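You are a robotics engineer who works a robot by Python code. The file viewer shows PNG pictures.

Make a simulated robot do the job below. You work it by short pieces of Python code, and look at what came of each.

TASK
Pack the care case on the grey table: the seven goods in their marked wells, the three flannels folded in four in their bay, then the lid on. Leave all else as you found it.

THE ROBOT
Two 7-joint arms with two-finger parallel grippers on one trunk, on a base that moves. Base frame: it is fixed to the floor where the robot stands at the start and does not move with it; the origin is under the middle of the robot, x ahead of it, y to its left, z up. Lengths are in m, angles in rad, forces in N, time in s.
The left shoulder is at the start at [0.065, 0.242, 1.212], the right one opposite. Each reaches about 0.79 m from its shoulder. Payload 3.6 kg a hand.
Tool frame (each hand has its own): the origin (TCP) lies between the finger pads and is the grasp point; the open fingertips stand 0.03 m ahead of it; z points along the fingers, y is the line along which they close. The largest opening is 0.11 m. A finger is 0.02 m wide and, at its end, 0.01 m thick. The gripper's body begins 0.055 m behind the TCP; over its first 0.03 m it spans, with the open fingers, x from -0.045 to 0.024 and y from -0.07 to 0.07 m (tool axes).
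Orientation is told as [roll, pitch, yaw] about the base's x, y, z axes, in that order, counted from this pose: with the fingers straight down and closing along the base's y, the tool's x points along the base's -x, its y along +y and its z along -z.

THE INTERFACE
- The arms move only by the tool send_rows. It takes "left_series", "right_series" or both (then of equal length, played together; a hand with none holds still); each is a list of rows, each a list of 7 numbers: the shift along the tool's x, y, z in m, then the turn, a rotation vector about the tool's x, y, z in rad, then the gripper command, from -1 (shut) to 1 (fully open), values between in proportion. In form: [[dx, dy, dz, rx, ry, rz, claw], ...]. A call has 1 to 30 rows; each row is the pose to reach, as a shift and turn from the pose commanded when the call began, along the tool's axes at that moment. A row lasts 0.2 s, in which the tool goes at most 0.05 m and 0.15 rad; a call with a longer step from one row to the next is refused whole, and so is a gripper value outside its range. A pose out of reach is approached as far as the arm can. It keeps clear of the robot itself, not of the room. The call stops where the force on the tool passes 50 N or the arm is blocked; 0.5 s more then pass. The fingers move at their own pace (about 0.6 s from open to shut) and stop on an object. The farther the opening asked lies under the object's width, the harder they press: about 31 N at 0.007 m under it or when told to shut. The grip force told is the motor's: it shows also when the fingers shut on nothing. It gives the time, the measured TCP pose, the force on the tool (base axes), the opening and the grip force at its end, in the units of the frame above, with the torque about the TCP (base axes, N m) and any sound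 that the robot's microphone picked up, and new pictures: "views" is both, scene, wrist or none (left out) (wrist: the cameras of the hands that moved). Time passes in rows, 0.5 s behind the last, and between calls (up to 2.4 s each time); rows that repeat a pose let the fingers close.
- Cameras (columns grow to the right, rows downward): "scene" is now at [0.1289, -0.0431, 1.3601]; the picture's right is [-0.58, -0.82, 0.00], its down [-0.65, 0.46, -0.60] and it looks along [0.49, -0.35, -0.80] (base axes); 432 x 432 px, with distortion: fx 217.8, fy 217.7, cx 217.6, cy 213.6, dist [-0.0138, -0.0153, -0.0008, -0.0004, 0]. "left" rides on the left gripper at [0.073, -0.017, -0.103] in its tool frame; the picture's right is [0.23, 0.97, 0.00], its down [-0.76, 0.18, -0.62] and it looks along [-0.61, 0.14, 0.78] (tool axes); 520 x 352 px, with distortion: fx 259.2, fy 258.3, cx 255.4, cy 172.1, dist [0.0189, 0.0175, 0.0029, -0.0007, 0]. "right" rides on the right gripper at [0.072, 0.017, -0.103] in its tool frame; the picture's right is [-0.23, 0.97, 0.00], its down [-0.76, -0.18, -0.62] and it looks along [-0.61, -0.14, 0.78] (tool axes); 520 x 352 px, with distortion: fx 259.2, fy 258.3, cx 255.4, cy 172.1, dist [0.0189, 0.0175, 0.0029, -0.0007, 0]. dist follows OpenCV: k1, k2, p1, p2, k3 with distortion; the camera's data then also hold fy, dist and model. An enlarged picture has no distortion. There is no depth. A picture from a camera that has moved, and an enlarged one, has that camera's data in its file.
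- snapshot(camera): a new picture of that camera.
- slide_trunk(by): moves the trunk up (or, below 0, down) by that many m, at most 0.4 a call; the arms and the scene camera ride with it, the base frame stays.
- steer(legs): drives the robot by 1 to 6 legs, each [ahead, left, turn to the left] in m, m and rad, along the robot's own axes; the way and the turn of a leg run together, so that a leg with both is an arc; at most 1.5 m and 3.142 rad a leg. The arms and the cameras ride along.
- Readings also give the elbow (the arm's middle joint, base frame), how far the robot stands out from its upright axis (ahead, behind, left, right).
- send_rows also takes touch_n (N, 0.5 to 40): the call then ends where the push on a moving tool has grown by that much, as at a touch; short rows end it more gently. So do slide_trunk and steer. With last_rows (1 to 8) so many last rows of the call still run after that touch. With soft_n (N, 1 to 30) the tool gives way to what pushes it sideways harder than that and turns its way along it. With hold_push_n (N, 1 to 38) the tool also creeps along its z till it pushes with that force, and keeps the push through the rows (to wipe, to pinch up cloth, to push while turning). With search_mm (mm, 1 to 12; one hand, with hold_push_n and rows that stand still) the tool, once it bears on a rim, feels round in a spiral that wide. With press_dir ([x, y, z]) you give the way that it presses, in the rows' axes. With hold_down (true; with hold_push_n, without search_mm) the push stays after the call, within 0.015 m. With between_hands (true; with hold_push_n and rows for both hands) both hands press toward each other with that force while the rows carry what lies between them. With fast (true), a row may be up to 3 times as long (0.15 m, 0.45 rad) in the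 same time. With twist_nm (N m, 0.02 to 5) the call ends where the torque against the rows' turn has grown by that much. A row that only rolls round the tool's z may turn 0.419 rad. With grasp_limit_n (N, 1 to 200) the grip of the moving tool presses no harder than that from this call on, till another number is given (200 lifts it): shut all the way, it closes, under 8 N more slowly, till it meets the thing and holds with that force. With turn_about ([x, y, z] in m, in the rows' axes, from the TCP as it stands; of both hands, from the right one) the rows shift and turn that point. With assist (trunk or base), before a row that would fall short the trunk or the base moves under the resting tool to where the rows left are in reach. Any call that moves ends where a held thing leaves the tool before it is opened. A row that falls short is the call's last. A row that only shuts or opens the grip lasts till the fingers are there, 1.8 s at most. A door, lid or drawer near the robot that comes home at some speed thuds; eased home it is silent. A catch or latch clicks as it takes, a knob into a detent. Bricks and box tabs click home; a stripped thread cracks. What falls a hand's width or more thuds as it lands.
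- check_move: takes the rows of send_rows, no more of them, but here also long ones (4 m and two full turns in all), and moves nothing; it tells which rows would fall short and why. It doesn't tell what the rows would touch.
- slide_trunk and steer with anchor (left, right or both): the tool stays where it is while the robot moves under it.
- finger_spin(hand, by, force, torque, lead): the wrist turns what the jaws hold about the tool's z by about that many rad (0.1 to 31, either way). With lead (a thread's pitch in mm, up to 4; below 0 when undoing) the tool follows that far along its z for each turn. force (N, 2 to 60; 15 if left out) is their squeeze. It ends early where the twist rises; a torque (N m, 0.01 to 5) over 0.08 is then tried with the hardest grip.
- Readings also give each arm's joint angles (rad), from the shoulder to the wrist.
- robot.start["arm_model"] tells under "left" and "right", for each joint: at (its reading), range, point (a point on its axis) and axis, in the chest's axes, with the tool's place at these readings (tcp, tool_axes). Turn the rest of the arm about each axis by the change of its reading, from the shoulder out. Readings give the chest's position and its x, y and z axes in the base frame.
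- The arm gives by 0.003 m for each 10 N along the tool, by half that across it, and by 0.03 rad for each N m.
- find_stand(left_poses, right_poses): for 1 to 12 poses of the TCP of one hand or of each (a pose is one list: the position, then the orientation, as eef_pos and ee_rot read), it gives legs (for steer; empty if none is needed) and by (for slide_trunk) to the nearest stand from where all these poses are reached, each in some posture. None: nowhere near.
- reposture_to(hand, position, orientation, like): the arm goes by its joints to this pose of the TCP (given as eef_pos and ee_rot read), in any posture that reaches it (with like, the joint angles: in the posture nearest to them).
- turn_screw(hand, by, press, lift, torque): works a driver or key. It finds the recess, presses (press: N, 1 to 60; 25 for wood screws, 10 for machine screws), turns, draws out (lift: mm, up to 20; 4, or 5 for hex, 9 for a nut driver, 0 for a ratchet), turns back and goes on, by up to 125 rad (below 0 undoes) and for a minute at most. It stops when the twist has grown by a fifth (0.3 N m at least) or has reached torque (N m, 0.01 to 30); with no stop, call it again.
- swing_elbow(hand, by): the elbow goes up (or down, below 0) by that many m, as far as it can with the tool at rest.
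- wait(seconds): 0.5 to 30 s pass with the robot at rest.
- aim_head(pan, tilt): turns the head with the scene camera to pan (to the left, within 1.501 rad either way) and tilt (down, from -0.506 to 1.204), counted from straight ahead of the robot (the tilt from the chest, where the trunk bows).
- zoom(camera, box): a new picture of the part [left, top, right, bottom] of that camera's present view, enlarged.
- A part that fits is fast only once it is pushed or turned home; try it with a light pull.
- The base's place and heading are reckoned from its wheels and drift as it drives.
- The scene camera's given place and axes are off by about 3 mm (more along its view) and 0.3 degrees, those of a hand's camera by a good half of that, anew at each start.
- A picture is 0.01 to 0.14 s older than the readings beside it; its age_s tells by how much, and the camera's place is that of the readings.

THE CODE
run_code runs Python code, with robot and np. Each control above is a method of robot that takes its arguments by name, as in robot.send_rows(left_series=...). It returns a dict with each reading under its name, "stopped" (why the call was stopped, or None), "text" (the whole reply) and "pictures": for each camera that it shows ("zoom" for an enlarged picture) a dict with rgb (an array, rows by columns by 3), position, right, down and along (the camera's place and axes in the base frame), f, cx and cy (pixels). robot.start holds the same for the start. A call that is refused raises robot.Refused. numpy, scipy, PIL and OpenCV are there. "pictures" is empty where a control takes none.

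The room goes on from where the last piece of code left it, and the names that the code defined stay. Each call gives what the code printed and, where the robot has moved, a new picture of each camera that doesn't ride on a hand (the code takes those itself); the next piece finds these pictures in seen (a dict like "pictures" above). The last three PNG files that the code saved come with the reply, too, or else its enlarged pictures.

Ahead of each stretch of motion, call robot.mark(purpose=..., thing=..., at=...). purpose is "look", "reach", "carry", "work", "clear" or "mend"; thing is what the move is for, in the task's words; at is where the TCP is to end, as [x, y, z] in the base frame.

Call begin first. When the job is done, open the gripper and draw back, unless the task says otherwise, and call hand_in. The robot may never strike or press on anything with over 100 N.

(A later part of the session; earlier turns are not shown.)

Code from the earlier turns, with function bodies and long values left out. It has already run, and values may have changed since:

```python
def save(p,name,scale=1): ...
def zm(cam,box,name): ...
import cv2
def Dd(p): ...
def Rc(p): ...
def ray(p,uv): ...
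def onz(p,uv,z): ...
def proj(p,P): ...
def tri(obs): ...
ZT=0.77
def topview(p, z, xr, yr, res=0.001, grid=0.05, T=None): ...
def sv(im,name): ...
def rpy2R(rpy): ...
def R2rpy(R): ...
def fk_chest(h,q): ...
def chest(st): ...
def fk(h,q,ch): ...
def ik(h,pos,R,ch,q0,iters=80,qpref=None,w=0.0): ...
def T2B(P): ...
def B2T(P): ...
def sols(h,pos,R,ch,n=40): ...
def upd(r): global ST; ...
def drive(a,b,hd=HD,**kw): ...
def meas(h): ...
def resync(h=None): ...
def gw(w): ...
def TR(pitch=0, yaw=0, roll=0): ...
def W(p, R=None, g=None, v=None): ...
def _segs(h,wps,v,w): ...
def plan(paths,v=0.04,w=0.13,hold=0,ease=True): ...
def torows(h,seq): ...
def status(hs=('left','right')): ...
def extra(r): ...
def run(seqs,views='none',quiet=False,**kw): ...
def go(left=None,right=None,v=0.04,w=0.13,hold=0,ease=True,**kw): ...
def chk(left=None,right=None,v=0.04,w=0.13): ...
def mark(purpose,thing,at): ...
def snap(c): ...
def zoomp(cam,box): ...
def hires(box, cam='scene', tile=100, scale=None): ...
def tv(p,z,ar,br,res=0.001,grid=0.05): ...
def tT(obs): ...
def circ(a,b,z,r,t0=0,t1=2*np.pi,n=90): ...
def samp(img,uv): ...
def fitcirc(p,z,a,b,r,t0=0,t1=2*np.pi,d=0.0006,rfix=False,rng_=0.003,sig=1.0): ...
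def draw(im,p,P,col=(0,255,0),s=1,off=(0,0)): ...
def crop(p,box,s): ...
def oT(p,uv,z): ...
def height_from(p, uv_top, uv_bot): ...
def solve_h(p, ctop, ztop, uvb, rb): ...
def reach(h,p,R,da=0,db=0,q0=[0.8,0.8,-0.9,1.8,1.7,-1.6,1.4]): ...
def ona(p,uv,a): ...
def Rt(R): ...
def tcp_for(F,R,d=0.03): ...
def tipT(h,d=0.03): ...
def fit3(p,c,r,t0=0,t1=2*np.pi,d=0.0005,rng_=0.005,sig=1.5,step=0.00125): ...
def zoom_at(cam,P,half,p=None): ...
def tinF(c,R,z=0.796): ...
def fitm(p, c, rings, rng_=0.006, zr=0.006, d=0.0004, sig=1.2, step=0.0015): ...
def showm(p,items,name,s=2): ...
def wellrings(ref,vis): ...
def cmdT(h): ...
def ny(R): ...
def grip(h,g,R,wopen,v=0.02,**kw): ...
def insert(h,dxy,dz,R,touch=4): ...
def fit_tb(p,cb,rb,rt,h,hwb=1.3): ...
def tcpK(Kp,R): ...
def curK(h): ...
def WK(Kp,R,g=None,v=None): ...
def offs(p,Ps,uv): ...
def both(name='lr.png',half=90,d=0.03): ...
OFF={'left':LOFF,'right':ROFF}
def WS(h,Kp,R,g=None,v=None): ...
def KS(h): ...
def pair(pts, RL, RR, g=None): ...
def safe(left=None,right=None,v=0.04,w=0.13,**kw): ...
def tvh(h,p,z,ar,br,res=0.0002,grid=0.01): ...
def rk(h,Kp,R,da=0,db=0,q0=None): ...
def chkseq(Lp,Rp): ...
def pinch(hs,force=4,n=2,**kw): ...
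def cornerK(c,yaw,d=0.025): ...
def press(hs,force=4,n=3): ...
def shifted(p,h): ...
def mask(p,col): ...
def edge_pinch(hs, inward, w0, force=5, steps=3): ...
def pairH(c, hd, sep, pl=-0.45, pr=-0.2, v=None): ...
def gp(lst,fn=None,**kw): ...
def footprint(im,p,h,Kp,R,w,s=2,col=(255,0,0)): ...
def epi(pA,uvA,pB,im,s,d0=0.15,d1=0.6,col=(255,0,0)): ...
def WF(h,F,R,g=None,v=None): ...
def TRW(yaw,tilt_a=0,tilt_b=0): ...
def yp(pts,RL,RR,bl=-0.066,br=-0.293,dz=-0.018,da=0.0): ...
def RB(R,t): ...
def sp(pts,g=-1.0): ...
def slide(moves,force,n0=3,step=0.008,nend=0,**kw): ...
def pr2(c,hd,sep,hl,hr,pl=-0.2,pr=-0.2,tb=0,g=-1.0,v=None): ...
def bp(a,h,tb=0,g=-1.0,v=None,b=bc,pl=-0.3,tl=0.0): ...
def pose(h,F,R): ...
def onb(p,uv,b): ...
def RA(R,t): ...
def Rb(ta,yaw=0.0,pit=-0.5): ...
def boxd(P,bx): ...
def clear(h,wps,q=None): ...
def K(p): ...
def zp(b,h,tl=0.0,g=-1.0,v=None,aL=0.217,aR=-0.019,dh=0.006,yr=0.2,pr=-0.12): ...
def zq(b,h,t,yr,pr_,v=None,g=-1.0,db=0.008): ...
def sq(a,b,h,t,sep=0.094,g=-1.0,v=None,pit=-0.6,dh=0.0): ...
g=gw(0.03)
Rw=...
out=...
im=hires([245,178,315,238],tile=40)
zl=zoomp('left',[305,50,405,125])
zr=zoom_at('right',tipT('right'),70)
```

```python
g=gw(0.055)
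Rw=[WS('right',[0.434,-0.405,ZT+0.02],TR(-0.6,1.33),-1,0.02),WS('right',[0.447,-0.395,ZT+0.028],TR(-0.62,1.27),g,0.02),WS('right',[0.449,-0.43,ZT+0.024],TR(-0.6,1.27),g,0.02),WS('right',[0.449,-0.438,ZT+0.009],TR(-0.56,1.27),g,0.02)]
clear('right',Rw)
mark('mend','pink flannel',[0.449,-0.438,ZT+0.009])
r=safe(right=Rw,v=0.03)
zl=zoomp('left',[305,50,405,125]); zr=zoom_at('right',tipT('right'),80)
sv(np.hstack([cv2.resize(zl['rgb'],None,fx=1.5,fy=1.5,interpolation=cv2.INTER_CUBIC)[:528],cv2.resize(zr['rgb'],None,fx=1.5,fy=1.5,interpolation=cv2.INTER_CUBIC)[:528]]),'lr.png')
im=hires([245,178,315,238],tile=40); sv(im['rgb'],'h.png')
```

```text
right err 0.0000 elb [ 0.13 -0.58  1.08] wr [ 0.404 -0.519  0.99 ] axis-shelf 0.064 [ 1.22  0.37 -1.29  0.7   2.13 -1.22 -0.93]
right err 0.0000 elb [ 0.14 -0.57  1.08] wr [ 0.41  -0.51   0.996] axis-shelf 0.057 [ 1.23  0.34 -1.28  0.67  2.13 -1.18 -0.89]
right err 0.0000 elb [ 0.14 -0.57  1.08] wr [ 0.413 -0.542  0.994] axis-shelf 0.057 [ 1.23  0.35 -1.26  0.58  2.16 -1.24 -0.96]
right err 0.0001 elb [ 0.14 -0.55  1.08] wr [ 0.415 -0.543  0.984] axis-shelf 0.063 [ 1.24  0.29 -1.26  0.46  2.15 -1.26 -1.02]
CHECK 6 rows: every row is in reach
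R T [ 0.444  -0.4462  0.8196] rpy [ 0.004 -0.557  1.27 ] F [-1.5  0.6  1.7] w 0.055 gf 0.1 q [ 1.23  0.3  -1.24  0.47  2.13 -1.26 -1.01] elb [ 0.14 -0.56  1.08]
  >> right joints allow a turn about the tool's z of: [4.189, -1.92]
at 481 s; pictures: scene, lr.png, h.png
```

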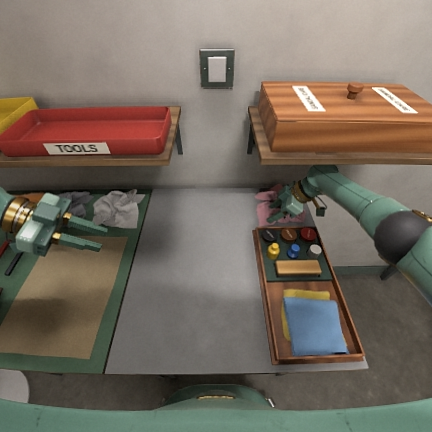

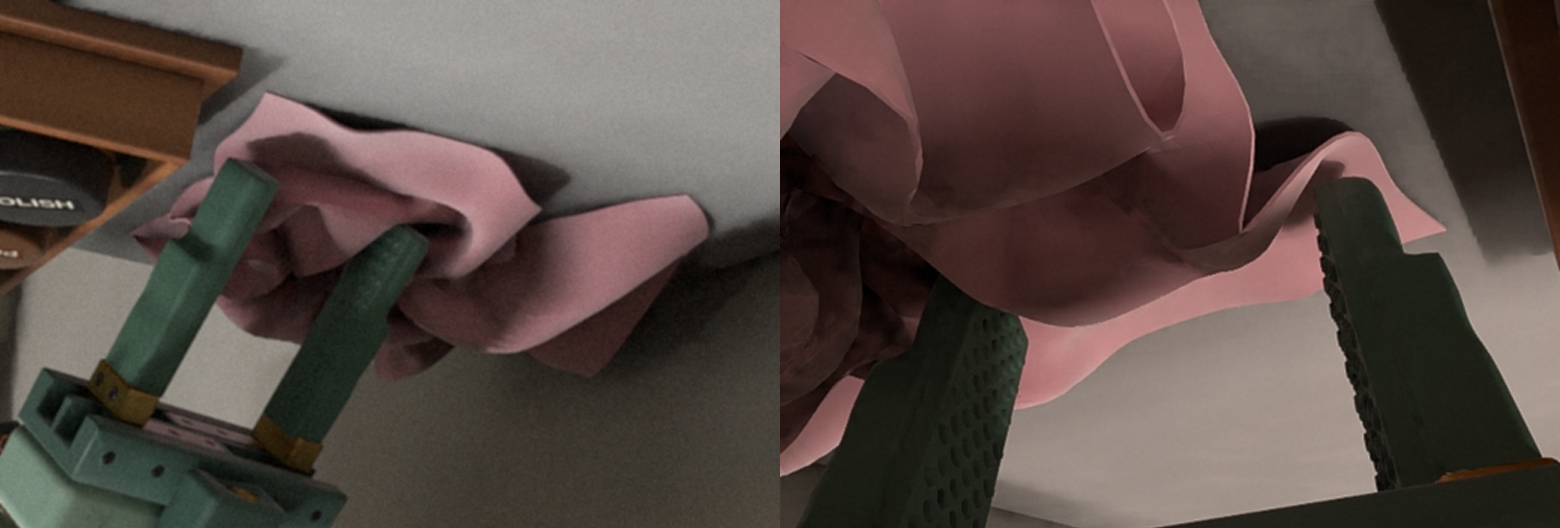

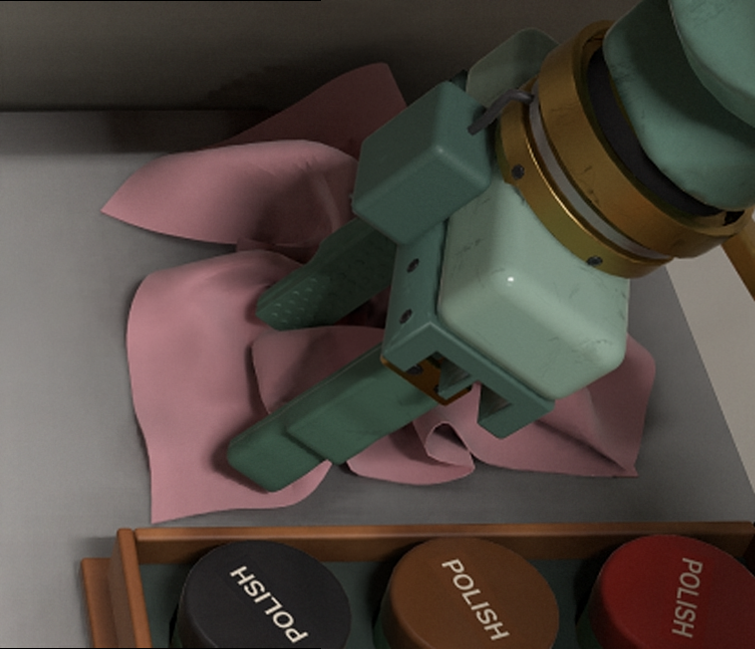

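```python
mark('reach','pink flannel',[0.449,-0.44,ZT+0.003])
Rp=TR(-0.56,1.27)
r=go(right=[WS('right',[0.449,-0.44,ZT+0.003],Rp,g,0.02)],quiet=True)
r=go(right=[WS('right',[0.449,-0.44,ZT+0.003],Rp,-1.0)],hold=1)
zl=zoomp('left',[305,50,405,125]); zr=zoom_at('right',tipT('right'),80)
sv(np.hstack([cv2.resize(zl['rgb'],None,fx=1.5,fy=1.5,interpolation=cv2.INTER_CUBIC)[:528],cv2.resize(zr['rgb'],None,fx=1.5,fy=1.5,interpolation=cv2.INTER_CUBIC)[:528]]),'lr.png')
```

```text
>> right joints allow a turn about the tool's z of: [4.189, -1.92]
R T [ 0.4445 -0.4482  0.8144] rpy [ 0.007 -0.558  1.267] F [-0.9  0.7  3.5] w 0.0058 gf 19.2 q [ 1.23  0.26 -1.22  0.39  2.14 -1.27 -1.06] elb [ 0.15 -0.55  1.08]
  >> right joints allow a turn about the tool's z of: [4.189, -1.92]
at 483 s; pictures: scene, lr.png
```

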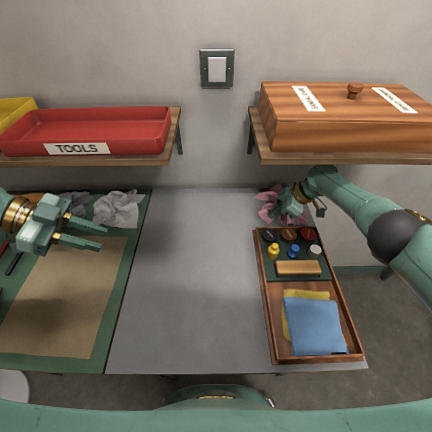

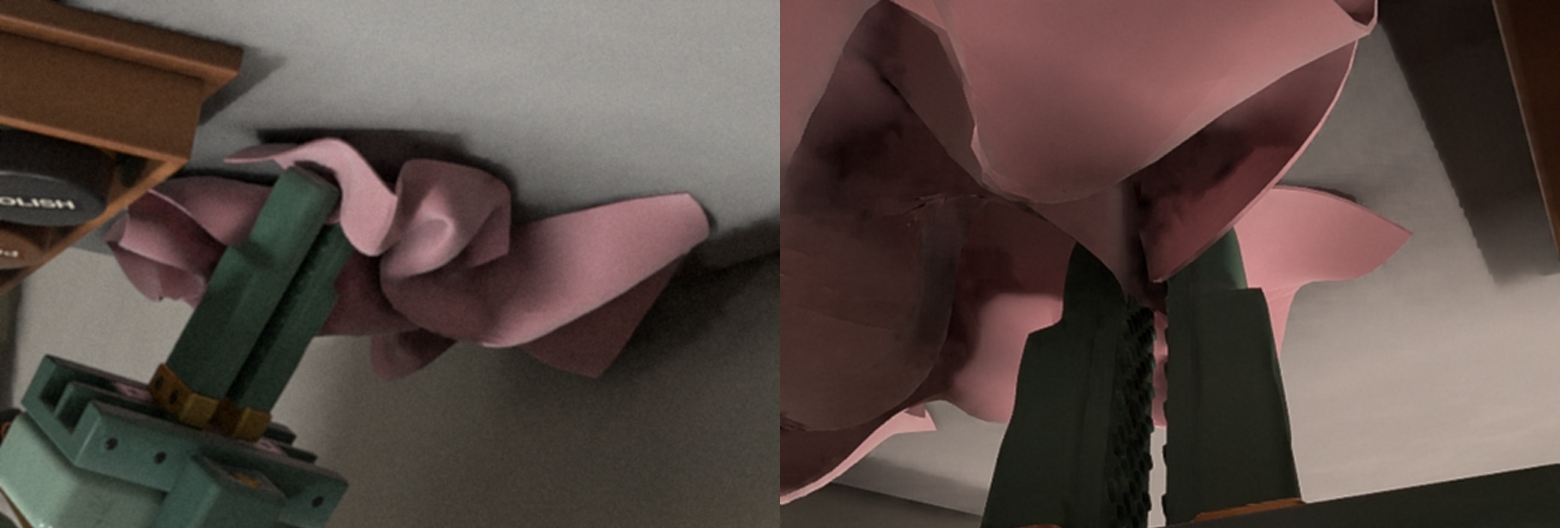

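```python
out=[WS('right',[0.445,-0.41,ZT+0.018],TR(-0.6,1.27),-1,0.03),WS('right',[0.44,-0.30,ZT+0.022],TR(-0.68,1.27),-1),WS('right',[0.405,-0.18,ZT+0.03],TR(-0.7,1.27),-1),WS('right',[0.34,-0.14,ZT+0.05],TR(-0.62,1.27),-1),WS('right',[0.28,-0.15,ZT+0.10],TR(-0.55,1.2),-1)]
clear('right',out)
mark('carry','pink flannel',[0.28,-0.15,ZT+0.10])
r=safe(right=out,v=0.04)
if not r['stopped']:
    mark('carry','pink flannel',[0.15,-0.15,ZT+0.10])
    r=upd(robot.steer(legs=[[-0.13,0,0]])); resync(); status(); extra(r)
up=[WF('right',[0.16,-0.19,ZT+0.22],TR(-0.45,1.1),-1),WF('right',[0.16,-0.26,ZT+0.37],TR(-0.3,1.0),-1)]
clear('right',up); r=chk(right=up)
```

```text
right err 0.0001 elb [ 0.14 -0.57  1.08] wr [ 0.409 -0.522  0.988] axis-shelf 0.064 [ 1.21  0.34 -1.25  0.64  2.1  -1.2  -0.91]
right err 0.0000 elb [ 0.14 -0.53  1.07] wr [ 0.399 -0.426  0.982] axis-shelf 0.071 [ 1.2   0.21 -1.29  0.69  2.02 -1.05 -0.81]
right err 0.0001 elb [ 0.14 -0.48  1.07] wr [ 0.363 -0.309  0.988] axis-shelf 0.077 [ 1.21  0.06 -1.41  0.81  1.84 -0.88 -0.53]
right err 0.0001 elb [ 0.15 -0.49  1.08] wr [ 0.303 -0.255  1.018] axis-shelf 0.090 [ 1.26  0.1  -1.54  1.18  1.56 -0.91 -0.  ]
right err 0.0001 elb [ 0.16 -0.53  1.11] wr [ 0.24  -0.25   1.076] axis-shelf 0.121 [ 1.37  0.21 -1.59  1.58  1.43 -1.11  0.53]
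CHECK 12 rows: every row is in reach
R T [ 0.2746 -0.1579  0.9103] rpy [ 0.001 -0.546  1.202] F [-1.5  0.9  1.1] w 0.0026 gf 9.0 q [ 1.48  0.2  -1.74  1.58  1.46 -0.98  0.55] elb [ 0.17 -0.52  1.14]
  >> right joints allow a turn about the tool's z of: [2.443, -3.491]
L T [0.0873 0.0101 0.996 ] rpy [ 0.002 -1.002 -1.568] F [ 0.2 -0.4 -0.1] w 0.0288 gf 0.1 q [ 0.62  1.24 -0.65  1.88  2.58 -1.33 -0.94] elb [-0.18  0.28  1.12]
R T [ 0.1468 -0.1578  0.9102] rpy [ 0.003 -0.545  1.2  ] F [-1.5  0.5  1.4] w 0.0026 gf 9.5 q [ 1.48  0.2  -1.73  1.58  1.46 -0.98  0.54] elb [ 0.04 -0.52  1.14]
right err 0.0000 elb [ 0.04 -0.56  1.23] wr [ 0.115 -0.276  1.201] axis-shelf 0.214 [ 1.77  0.3  -1.69  1.74  1.81 -1.22  0.71]
right err 0.0000 elb [ 0.01 -0.58  1.33] wr [ 0.123 -0.316  1.363] axis-shelf 0.250 [ 2.13  0.39 -1.63  1.66  2.37 -1.61  0.75]
CHECK 9 rows: every row is in reach
at 488 s; pictures: scene
```

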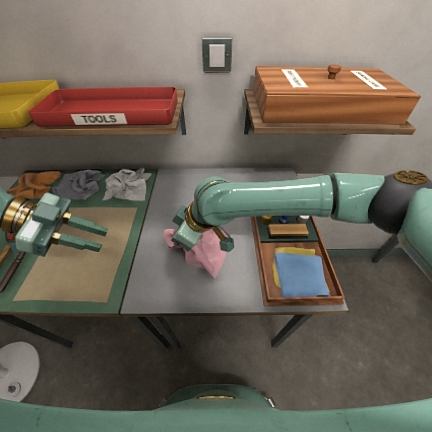

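```python
mark('carry','pink flannel',[0.16,-0.26,ZT+0.37])
r=safe(right=up,v=0.04)
im=hires([170,140,300,280],tile=56); sv(im['rgb'],'h.png')
pL=snap('left'); pR=snap('right')
sv(np.hstack([cv2.resize(pL['rgb'],None,fx=1.5,fy=1.5),cv2.resize(pR['rgb'],None,fx=1.5,fy=1.5)]),'lr.png')
```

```text
CHECK 9 rows: every row is in reach
R T [ 0.1533 -0.2688  1.1821] rpy [ 0.003 -0.3    1.   ] F [-2.7  1.2  1.5] w 0.0026 gf 8.9 q [ 2.11  0.39 -1.61  1.66  2.37 -1.63  0.76] elb [ 0.01 -0.58  1.33]
  >> right joints allow a turn about the tool's z of: [2.793, -4.538]
at 492 s; pictures: scene, h.png, lr.png
```

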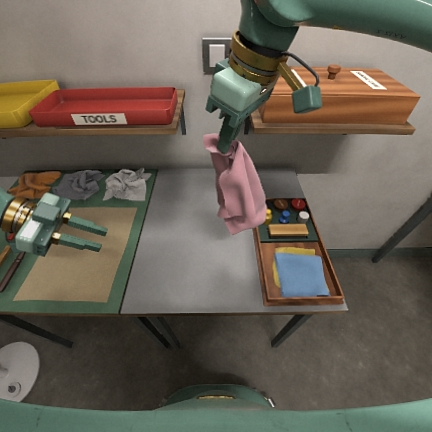

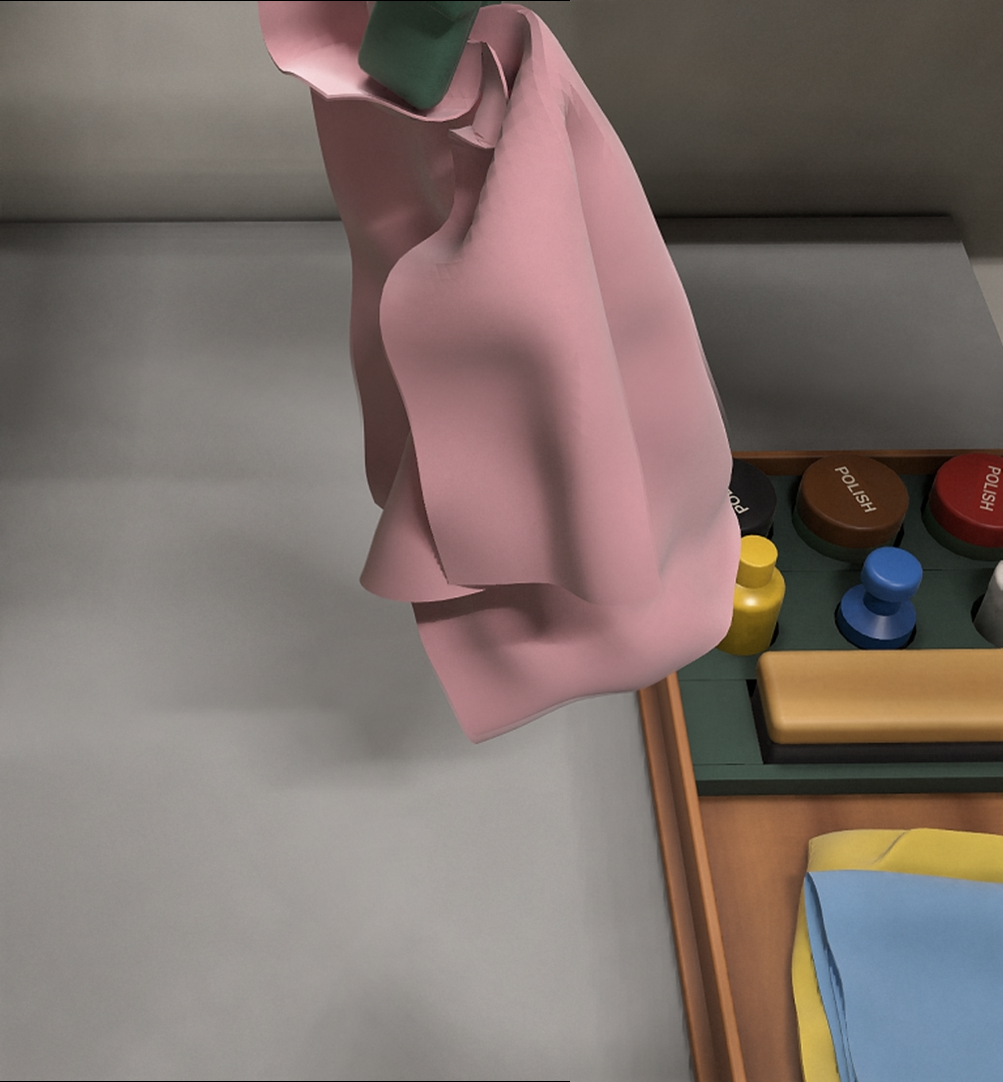

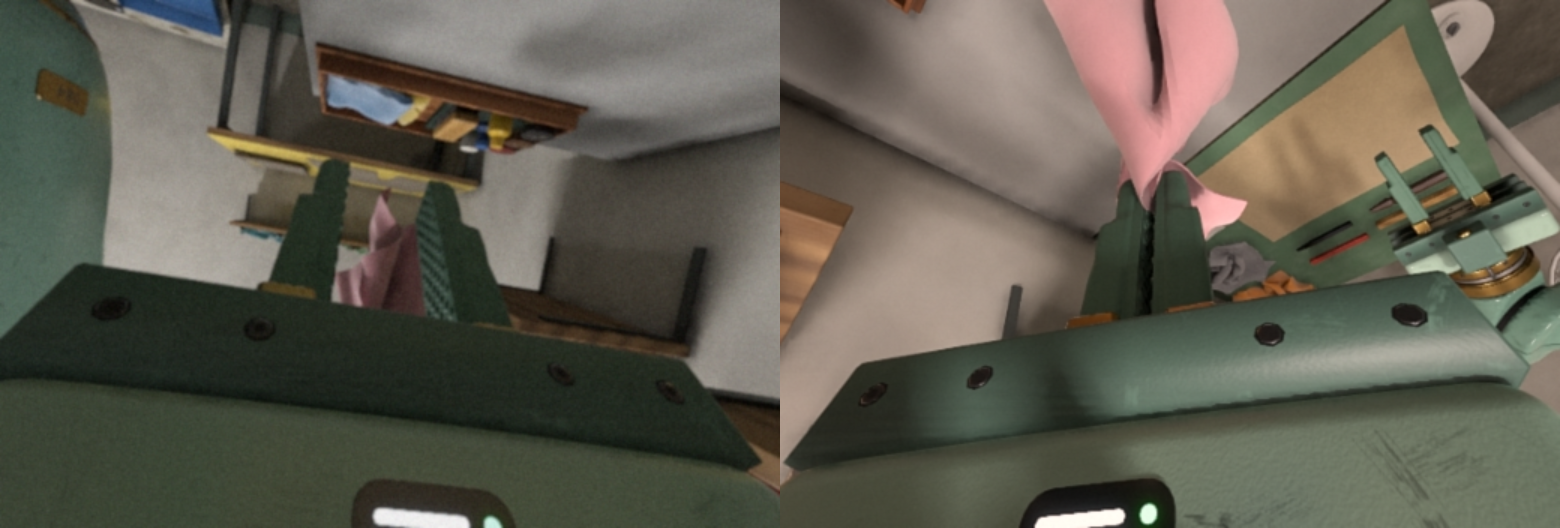

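```python
zl=zoomp('left',[205,110,305,215]); print(zl['rgb'].shape)
S=2.4
I=cv2.resize(zl['rgb'],None,fx=S,fy=S,interpolation=cv2.INTER_CUBIC)
I=np.clip(I.astype(float)*1.4,0,255).astype(np.uint8)
zs=shifted(zl,'left')
J=I.copy()
epi(im,(447,583),zs,J,S,0.2,0.6,(255,0,0)); epi(im,(477,742),zs,J,S,0.2,0.7,(0,255,0)); epi(im,(360,582),zs,J,S,0.2,0.7,(0,0,255)); epi(im,(555,583),zs,J,S,0.2,0.7,(255,255,0))
sv(np.hstack([I,J]),'zl.png')
```

```text
(353, 520, 3)
at 492 s; pictures: none, as the robot has not moved
```

```python
sv(np.hstack([I[:,250:1000],J[:,250:1000]]),'z2.png')
```

```text
at 492 s; pictures: z2.png
```

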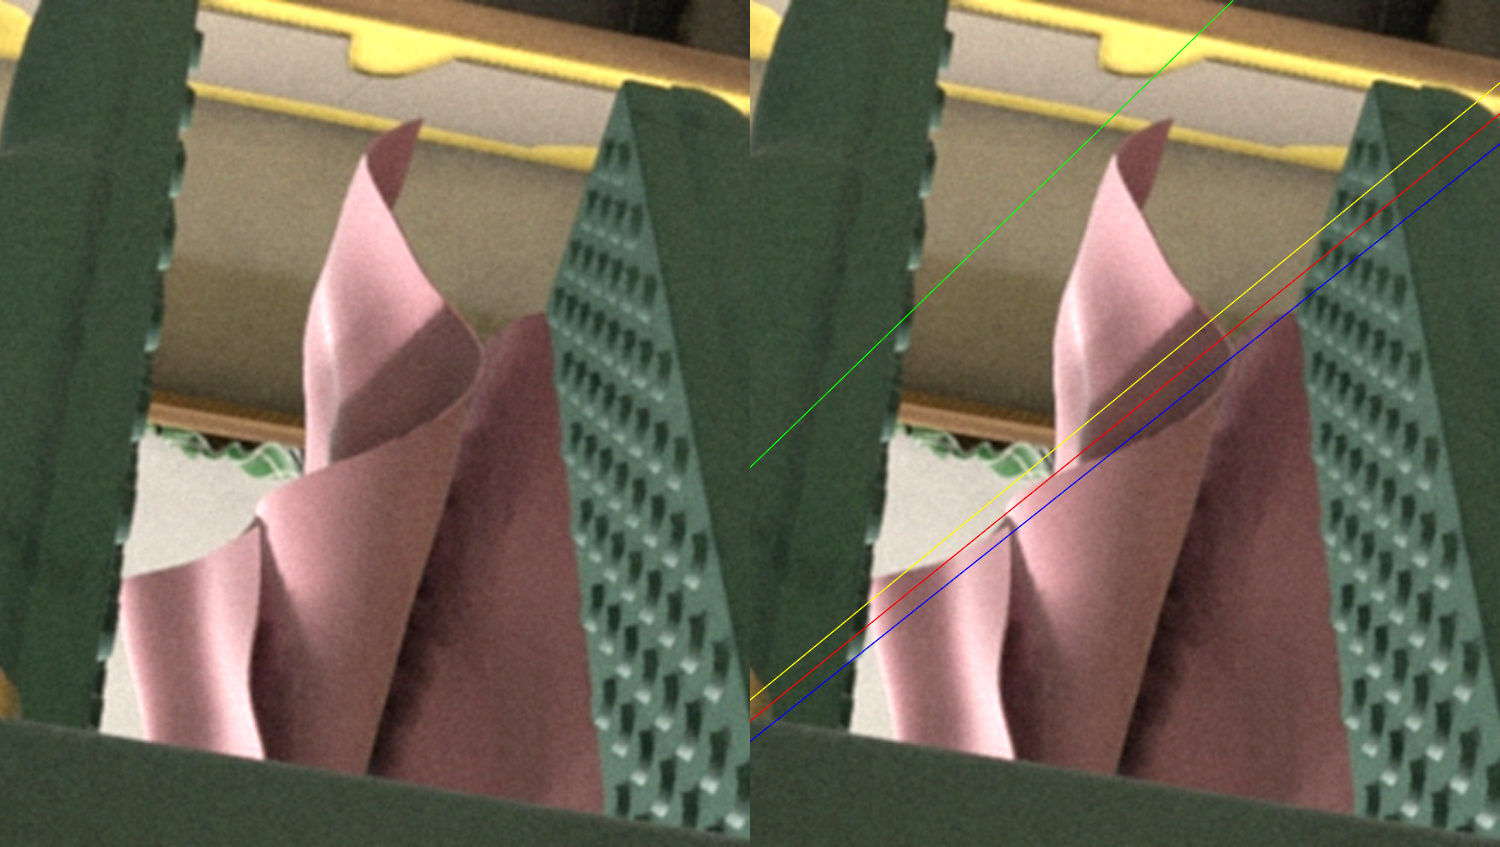

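```python
def U(x,y): return ((x+250+0.5)/S-0.5,(y+0.5)/S-0.5)
for nm,a_,b_ in [('tip',(477,742),U(365,157)),('near',(447,583),U(258,518)),('fold',(360,582),U(483,360))]:
    X,e=tT([(im,a_),(zs,b_)]); print(nm,X.round(3),np.round(e,4))
J=I.copy()
pts=[(520,727),(570,703),(640,690),(690,660),(725,635),(450,680),(425,635),(413,605)]
cols=[(255,0,0),(0,255,0),(0,0,255),(255,255,0),(255,0,255),(0,255,255),(255,255,255),(255,128,0)]
for p_,c in zip(pts,cols): epi(im,p_,zs,J,S,0.2,0.7,c)
sv(J[:600,350:1000],'z3.png')
print(OFF, tipT('left')-OFF['left'])
```

```text
tip [ 0.122 -0.282  0.947] [0.0032 0.0032]
near [ 0.115 -0.27   1.025] [0.0005 0.0005]
fold [ 0.15  -0.247  0.985] [0.0003 0.0003]
{'left': array([-0.006 , -0.016 ,  0.0105]), 'right': array([-0.002, -0.001,  0.013])} [0.0931 0.0008 0.9695]
at 492 s; pictures: z3.png
```

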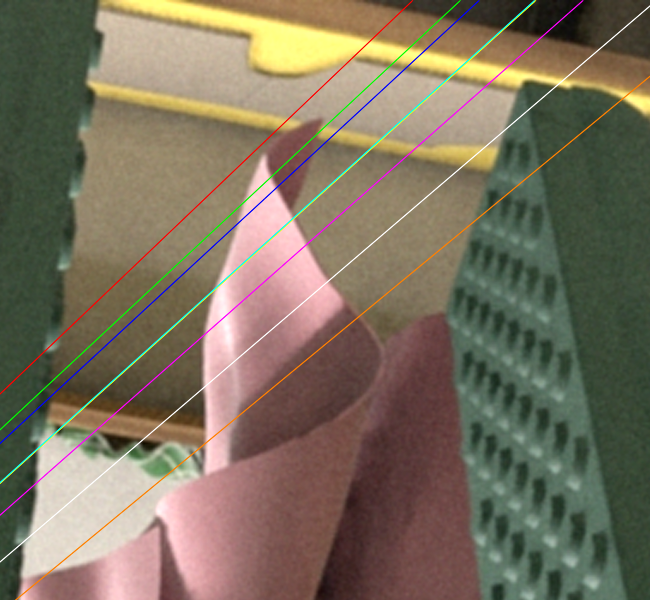

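```python
im=hires([205,190,275,245],tile=36); sv(im['rgb'],'h.png'); print(im['rgb'].shape)
zl=zoomp('left',[205,110,305,215]); zs=shifted(zl,'left')
I=cv2.resize(zl['rgb'],None,fx=S,fy=S,interpolation=cv2.INTER_CUBIC)
I=np.clip(I.astype(float)*1.4,0,255).astype(np.uint8)
sv(I[:,250:1000],'z2.png')
```

```text
(660, 840, 3)
at 492 s; pictures: h.png, z2.png
```

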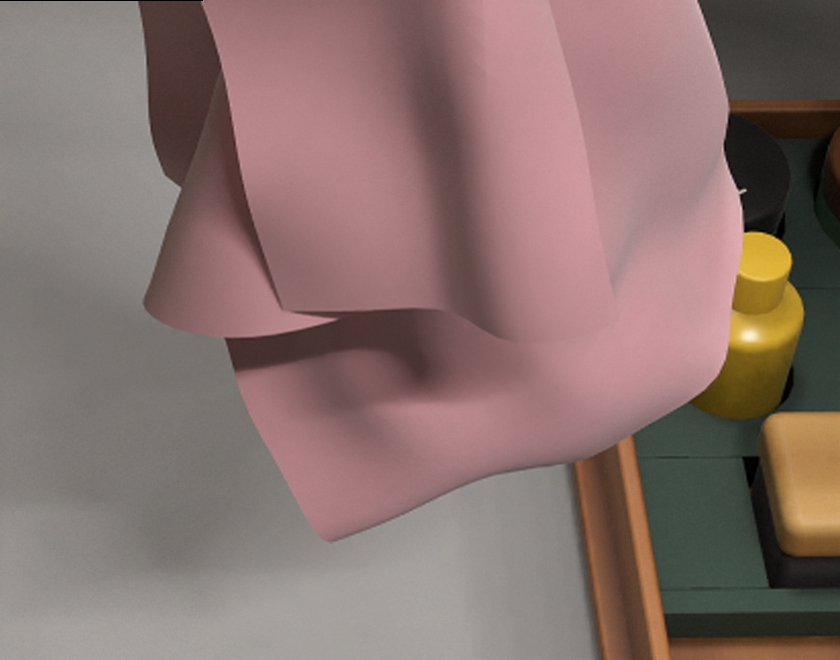

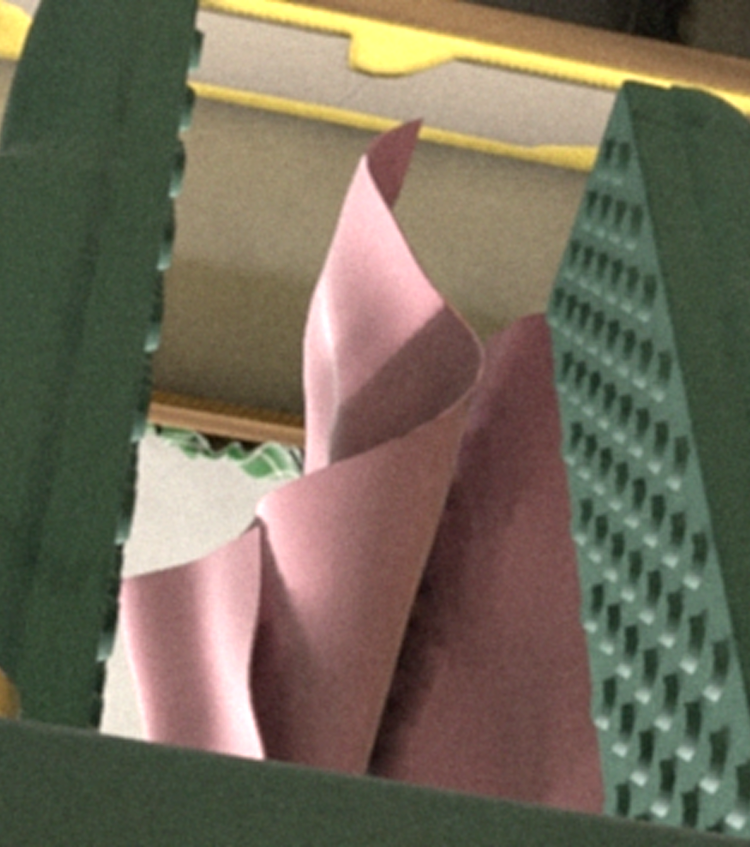

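```python
for nm,a_,b_ in [('tip',(329,541),U(365,157)),('tip2',(329,541),U(422,120)),('near',(281,309),U(258,518)),('fold',(144,303),U(483,360))]:
    X,e=tT([(im,a_),(zs,b_)]); print(nm,X.round(3),np.round(e,4))
J=I.copy()
pts=[(329,541),(410,512),(490,475),(590,457),(715,380),(281,309),(245,390),(500,338)]
for p_,c in zip(pts,cols): epi(im,p_,zs,J,S,0.2,0.7,c)
sv(J[:700,300:1000],'z3.png')
print(B2T(zs['position']),B2T(im['position']))
```

```text
tip [ 0.123 -0.283  0.948] [0.0021 0.0021]
tip2 [ 0.132 -0.284  0.937] [0.0035 0.0035]
near [ 0.115 -0.271  1.025] [0.001 0.001]
fold [ 0.15  -0.247  0.985] [0.0004 0.0004]
[0.0772 0.1522 0.9793] [-0.1786 -0.246   1.3639]
at 492 s; pictures: z3.png
```

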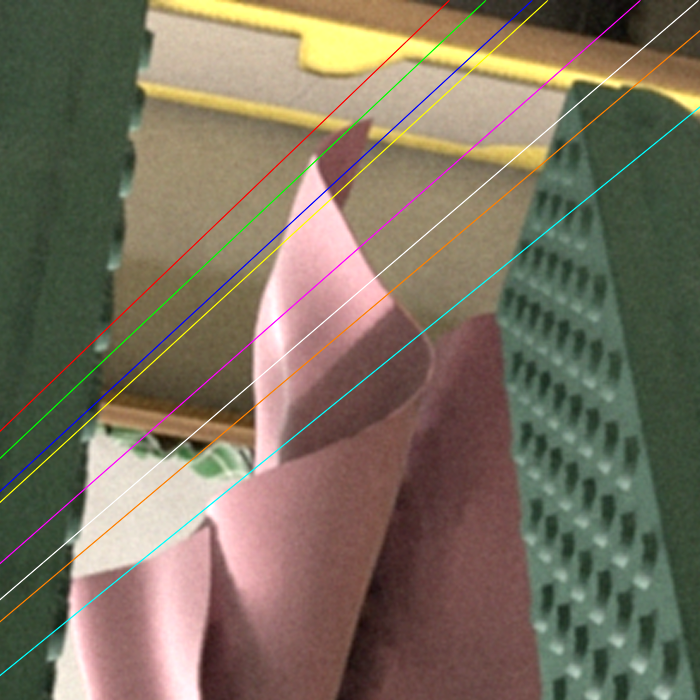

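```python
g=gw(0.04); RLg=TR(-1.45,-np.pi/2)
Lw=[WF('left',[0.118,-0.13,0.96],TR(-1.3,-np.pi/2),g),WF('left',[0.127,-0.245,0.955],RLg,g,0.03)]
mark('reach','pink flannel',[0.127,-0.245,0.955])
r=safe(left=Lw)
im=hires([190,190,275,250],tile=42); 
zl=zoom_at('left',tipT('left'),60); zs=shifted(zl,'left')
sv(im['rgb'],'h.png'); sv(cv2.resize(zl['rgb'],None,fx=2,fy=2,interpolation=cv2.INTER_CUBIC),'z2.png')
```

```text
CHECK 9 rows: every row is in reach
L T [ 0.1203 -0.232   0.9693] rpy [-0.003 -1.45  -1.57 ] F [-0.2 -0.5  0. ] w 0.0397 gf 0.0 q [ 0.64  0.55 -0.79  1.71  2.3  -1.   -1.03] elb [-0.1   0.14  0.98]
  >> left joints allow a turn about the tool's z of: [2.269, -4.538]
at 494 s; pictures: scene, h.png, z2.png
```

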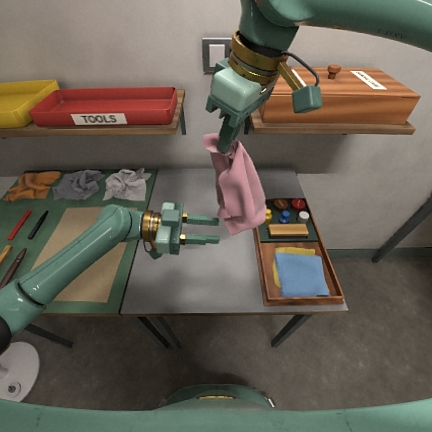

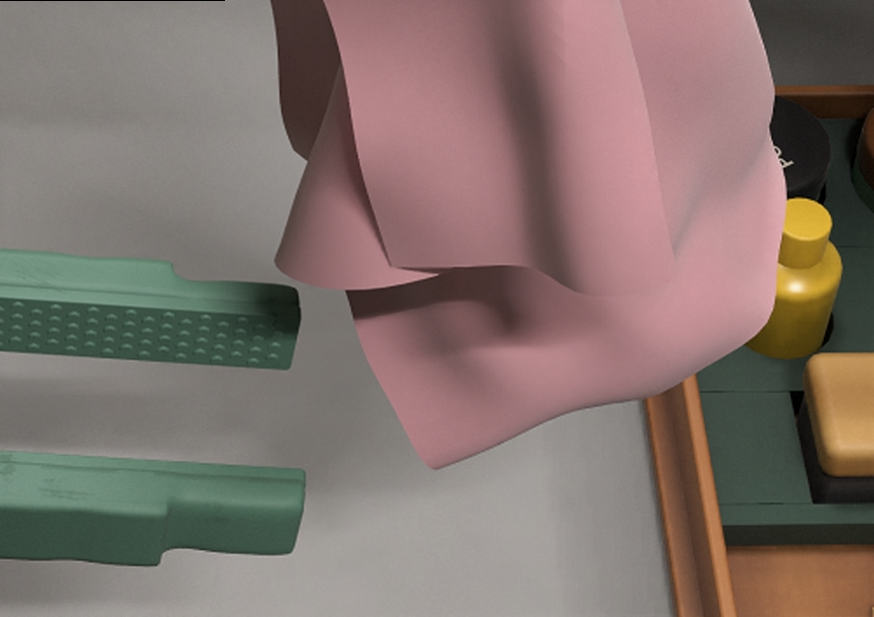

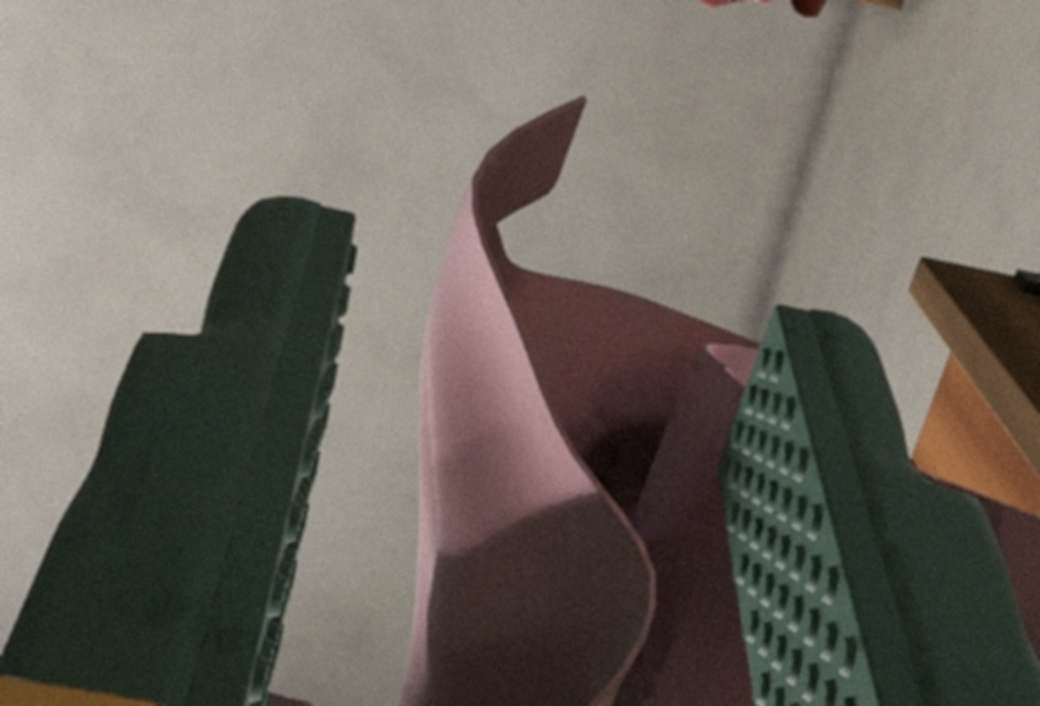

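```python
crop=pL['rgb'][115:150,240:280]
sv(np.clip(cv2.resize(crop,None,fx=16,fy=16,interpolation=cv2.INTER_CUBIC)*1.4,0,255).astype(np.uint8),'z3.png')
pLs=shifted(pL,'left')
for uv in [(258.5,125.5),(259,126)]:
    X,e=tT([(pLs,uv),(zs,(585/2,96/2))]); print(X.round(4),e)
X,e=tT([(im,(434,468)),(zs,(482/2,165/2))]); print('bend',X.round(4),e)
X,e=tT([(im,(275,262)),(zs,(655/2,590/2))]); print('fold',X.round(4),e)
print(tipT('left')-OFF['left'])
# real fingertip corners
for a_,b_ in [((304,471),(None)),((290,368),(778/2,307/2))]:
    if b_: X,e=tT([(im,a_),(zs,b_)]); print('far tip',X.round(4),e)
```

```text
[ 0.1315 -0.2925  0.94  ] [0.0005, 0.0005]
[ 0.1323 -0.2944  0.9405] [0.001, 0.001]
bend [ 0.1196 -0.2828  0.9477] [0.0007, 0.0007]
fold [ 0.1486 -0.2481  0.9822] [0.0023, 0.0023]
[ 0.1263 -0.2458  0.9552]
far tip [ 0.1501 -0.2502  0.946 ] [0.0006, 0.0006]
at 494 s; pictures: z3.png
```

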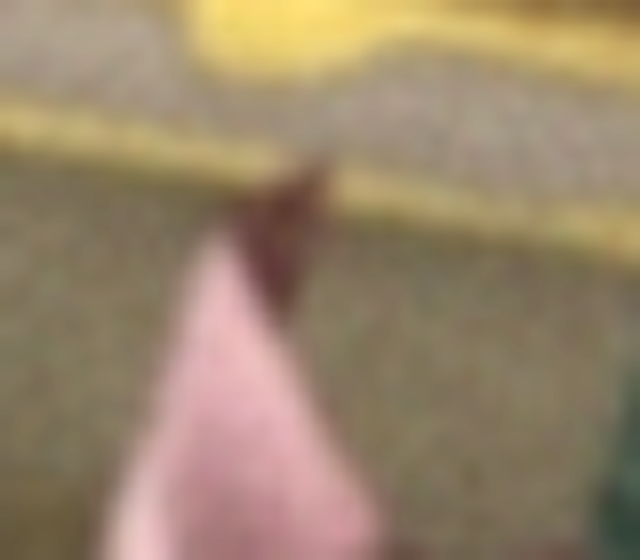

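```python
RLg=TR(-1.93,-np.pi/2)
Lw=[WF('left',[0.122,-0.266,0.945],TR(-1.85,-np.pi/2),g,0.02),WF('left',[0.122,-0.301,0.956],RLg,g,0.02)]
clear('left',Lw)
mark('reach','pink flannel',[0.122,-0.301,0.956])
r=safe(left=Lw,v=0.025)
im=hires([190,190,275,250],tile=42); sv(im['rgb'],'h.png')
zl=zoom_at('left',tipT('left'),60); sv(cv2.resize(zl['rgb'],None,fx=2,fy=2,interpolation=cv2.INTER_CUBIC),'z2.png')
```

```text
left err 0.0001 elb [-0.14  0.06  0.93] wr [ 0.116 -0.071  0.895] axis-shelf 0.272 [ 0.45  0.27 -0.6   1.42  2.66 -1.26 -1.4 ]
left err 0.0000 elb [-0.13  0.03  0.92] wr [ 0.116 -0.111  0.889] axis-shelf 0.278 [ 0.46  0.17 -0.6   1.35  2.67 -1.26 -1.46]
CHECK 6 rows: every row is in reach
L T [ 0.1159 -0.2892  0.9562] rpy [-3.141 -1.211  1.57 ] F [-0.3 -1.   0. ] w 0.0397 gf 0.0 q [ 0.43  0.12 -0.53  1.36  2.6  -1.31 -1.4 ] elb [-0.14  0.02  0.92]
  >> left joints allow a turn about the tool's z of: [1.745, -4.538]
at 496 s; pictures: scene, h.png, z2.png
```

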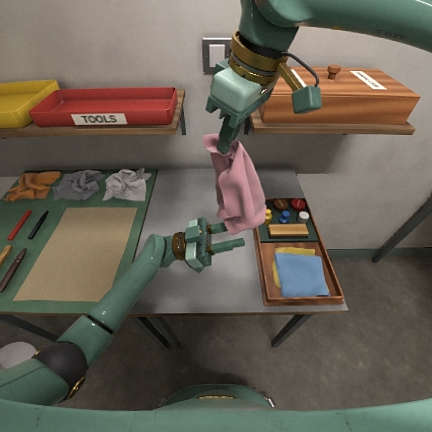

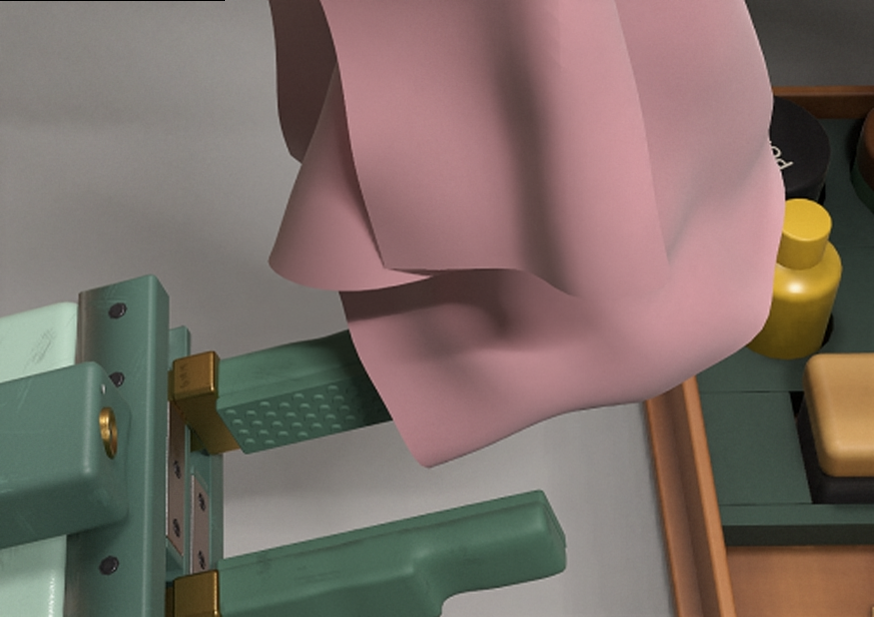

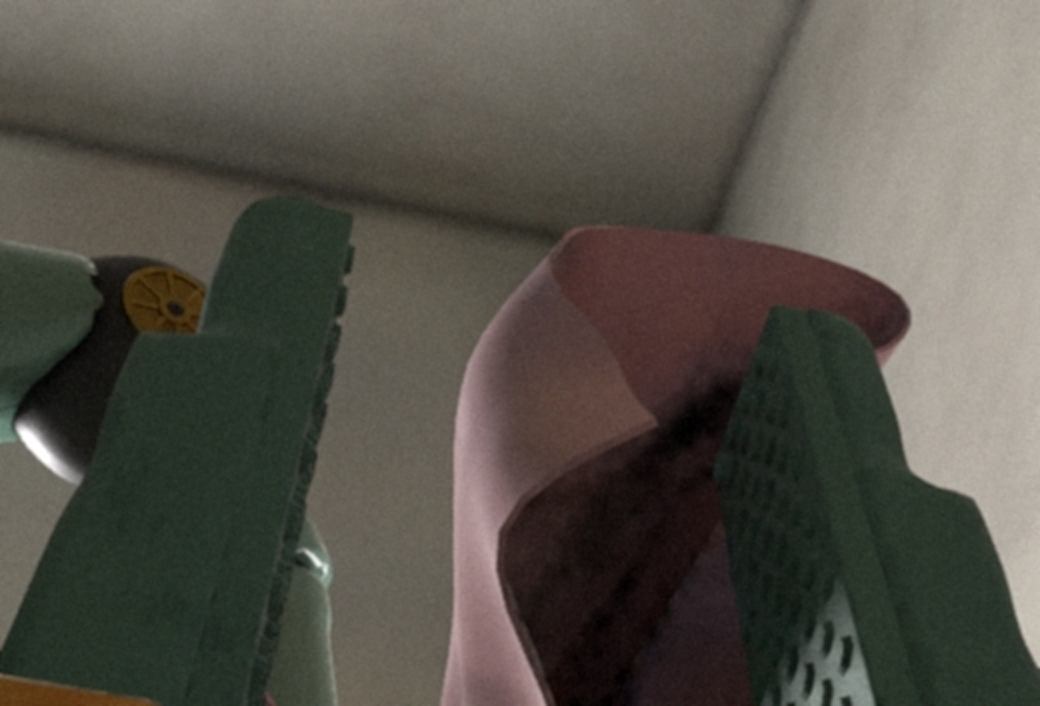

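```python
mark('reach','pink flannel',[0.122,-0.301,0.956])
r=go(left=[WF('left',[0.122,-0.301,0.956],RLg,-1.0)],hold=1)
im=hires([190,190,275,250],tile=42); sv(im['rgb'],'h.png')
zl=zoom_at('left',tipT('left'),60); sv(cv2.resize(zl['rgb'],None,fx=2,fy=2,interpolation=cv2.INTER_CUBIC),'z2.png')
```

```text
L T [ 0.1156 -0.2893  0.9561] rpy [ 3.141 -1.211  1.571] F [-0.1 -1.  -0.1] w 0.0019 gf 31.1 q [ 0.43  0.12 -0.53  1.36  2.6  -1.31 -1.4 ] elb [-0.14  0.02  0.92]
  >> left joints allow a turn about the tool's z of: [1.745, -4.538]
at 497 s; pictures: scene, h.png, z2.png
```

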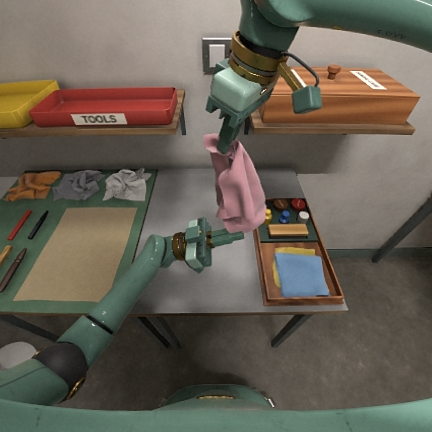

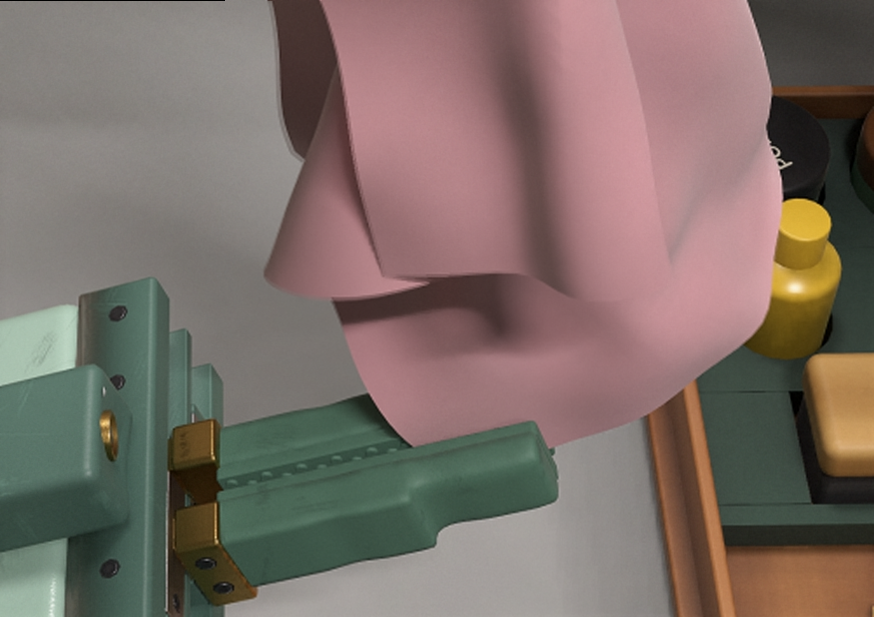

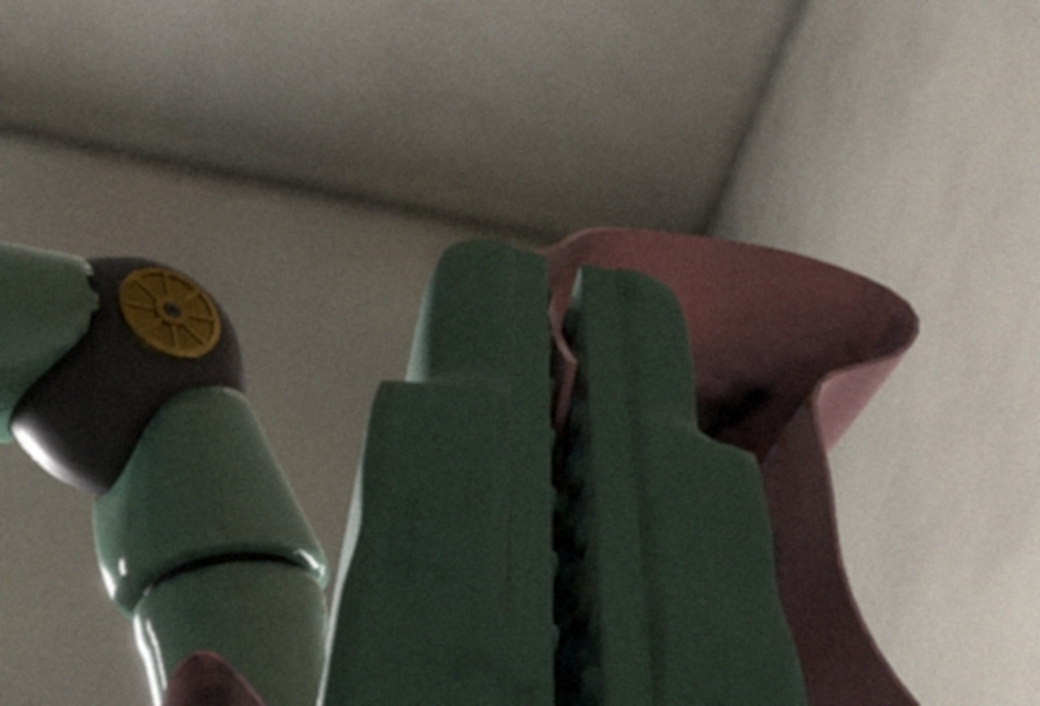

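```python
g=gw(0.035)
Lw=[WF('left',[0.13,-0.255,ZT+0.225],TR(-1.35,-1.6),-1),WF('left',[0.17,-0.205,ZT+0.325],TR(-0.65,-1.9),-1)]
Rw=[WF('right',[0.15,-0.35,ZT+0.34],TR(-0.55,1.1),-1),WF('right',[0.13,-0.36,ZT+0.255],TR(-0.9,1.2),-1)]
Lw2=[WF('left',[0.175,-0.2,ZT+0.335],TR(-0.55,-2.0),-1),WF('left',[0.2,-0.19,ZT+0.355],TR(-0.03,-3.0),-1)]
Rw2=[WF('right',[0.128,-0.365,ZT+0.255],TR(-0.92,1.2),g,0.004),WF('right',[0.09,-0.44,ZT+0.22],TR(-1.1,1.15),g)]
r=chk(left=Lw+Lw2,right=Rw+Rw2)
clear('left',Lw+Lw2); clear('right',Rw+Rw2)
```

```text
CHECK 22 rows: every row is in reach
left err 0.0001 elb [-0.09  0.12  0.98] wr [ 0.13  -0.056  1.054] axis-shelf 0.211 [ 0.67  0.46 -0.66  1.78  2.1  -1.19 -0.67]
left err 0.0001 elb [0.03 0.11 1.17] wr [ 0.207 -0.095  1.281] axis-shelf 0.180 [ 1.5   0.45 -1.04  1.5   2.47 -1.91 -0.21]
left err 0.0000 elb [0.04 0.09 1.19] wr [ 0.217 -0.111  1.303] axis-shelf 0.182 [ 1.6   0.4  -1.1   1.4   2.56 -2.05 -0.23]
left err 0.0001 elb [0.05 0.02 1.25] wr [ 0.2   -0.205  1.355] axis-shelf 0.203 [ 1.78  0.17 -1.19  1.24  2.62 -2.61 -0.83]
right err 0.0000 elb [-0.04 -0.7   1.26] wr [ 0.096 -0.453  1.311] axis-shelf 0.238 [ 1.91  0.84 -1.5   2.    2.15 -1.39  0.46]
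right err 0.0001 elb [-0.1  -0.76  1.18] wr [ 0.066 -0.522  1.175] axis-shelf 0.238 [ 1.51  1.11 -1.47  2.17  1.86 -0.78 -0.05]
right err 0.0000 elb [-0.11 -0.76  1.18] wr [ 0.063 -0.529  1.171] axis-shelf 0.240 [ 1.49  1.14 -1.47  2.18  1.88 -0.76 -0.1 ]
right err 0.0000 elb [-0.21 -0.79  1.18] wr [ 0.008 -0.62   1.103] axis-shelf 0.287 [ 1.19  1.46 -1.44  2.22  2.37 -0.47 -0.97]
at 497 s; pictures: scene
```

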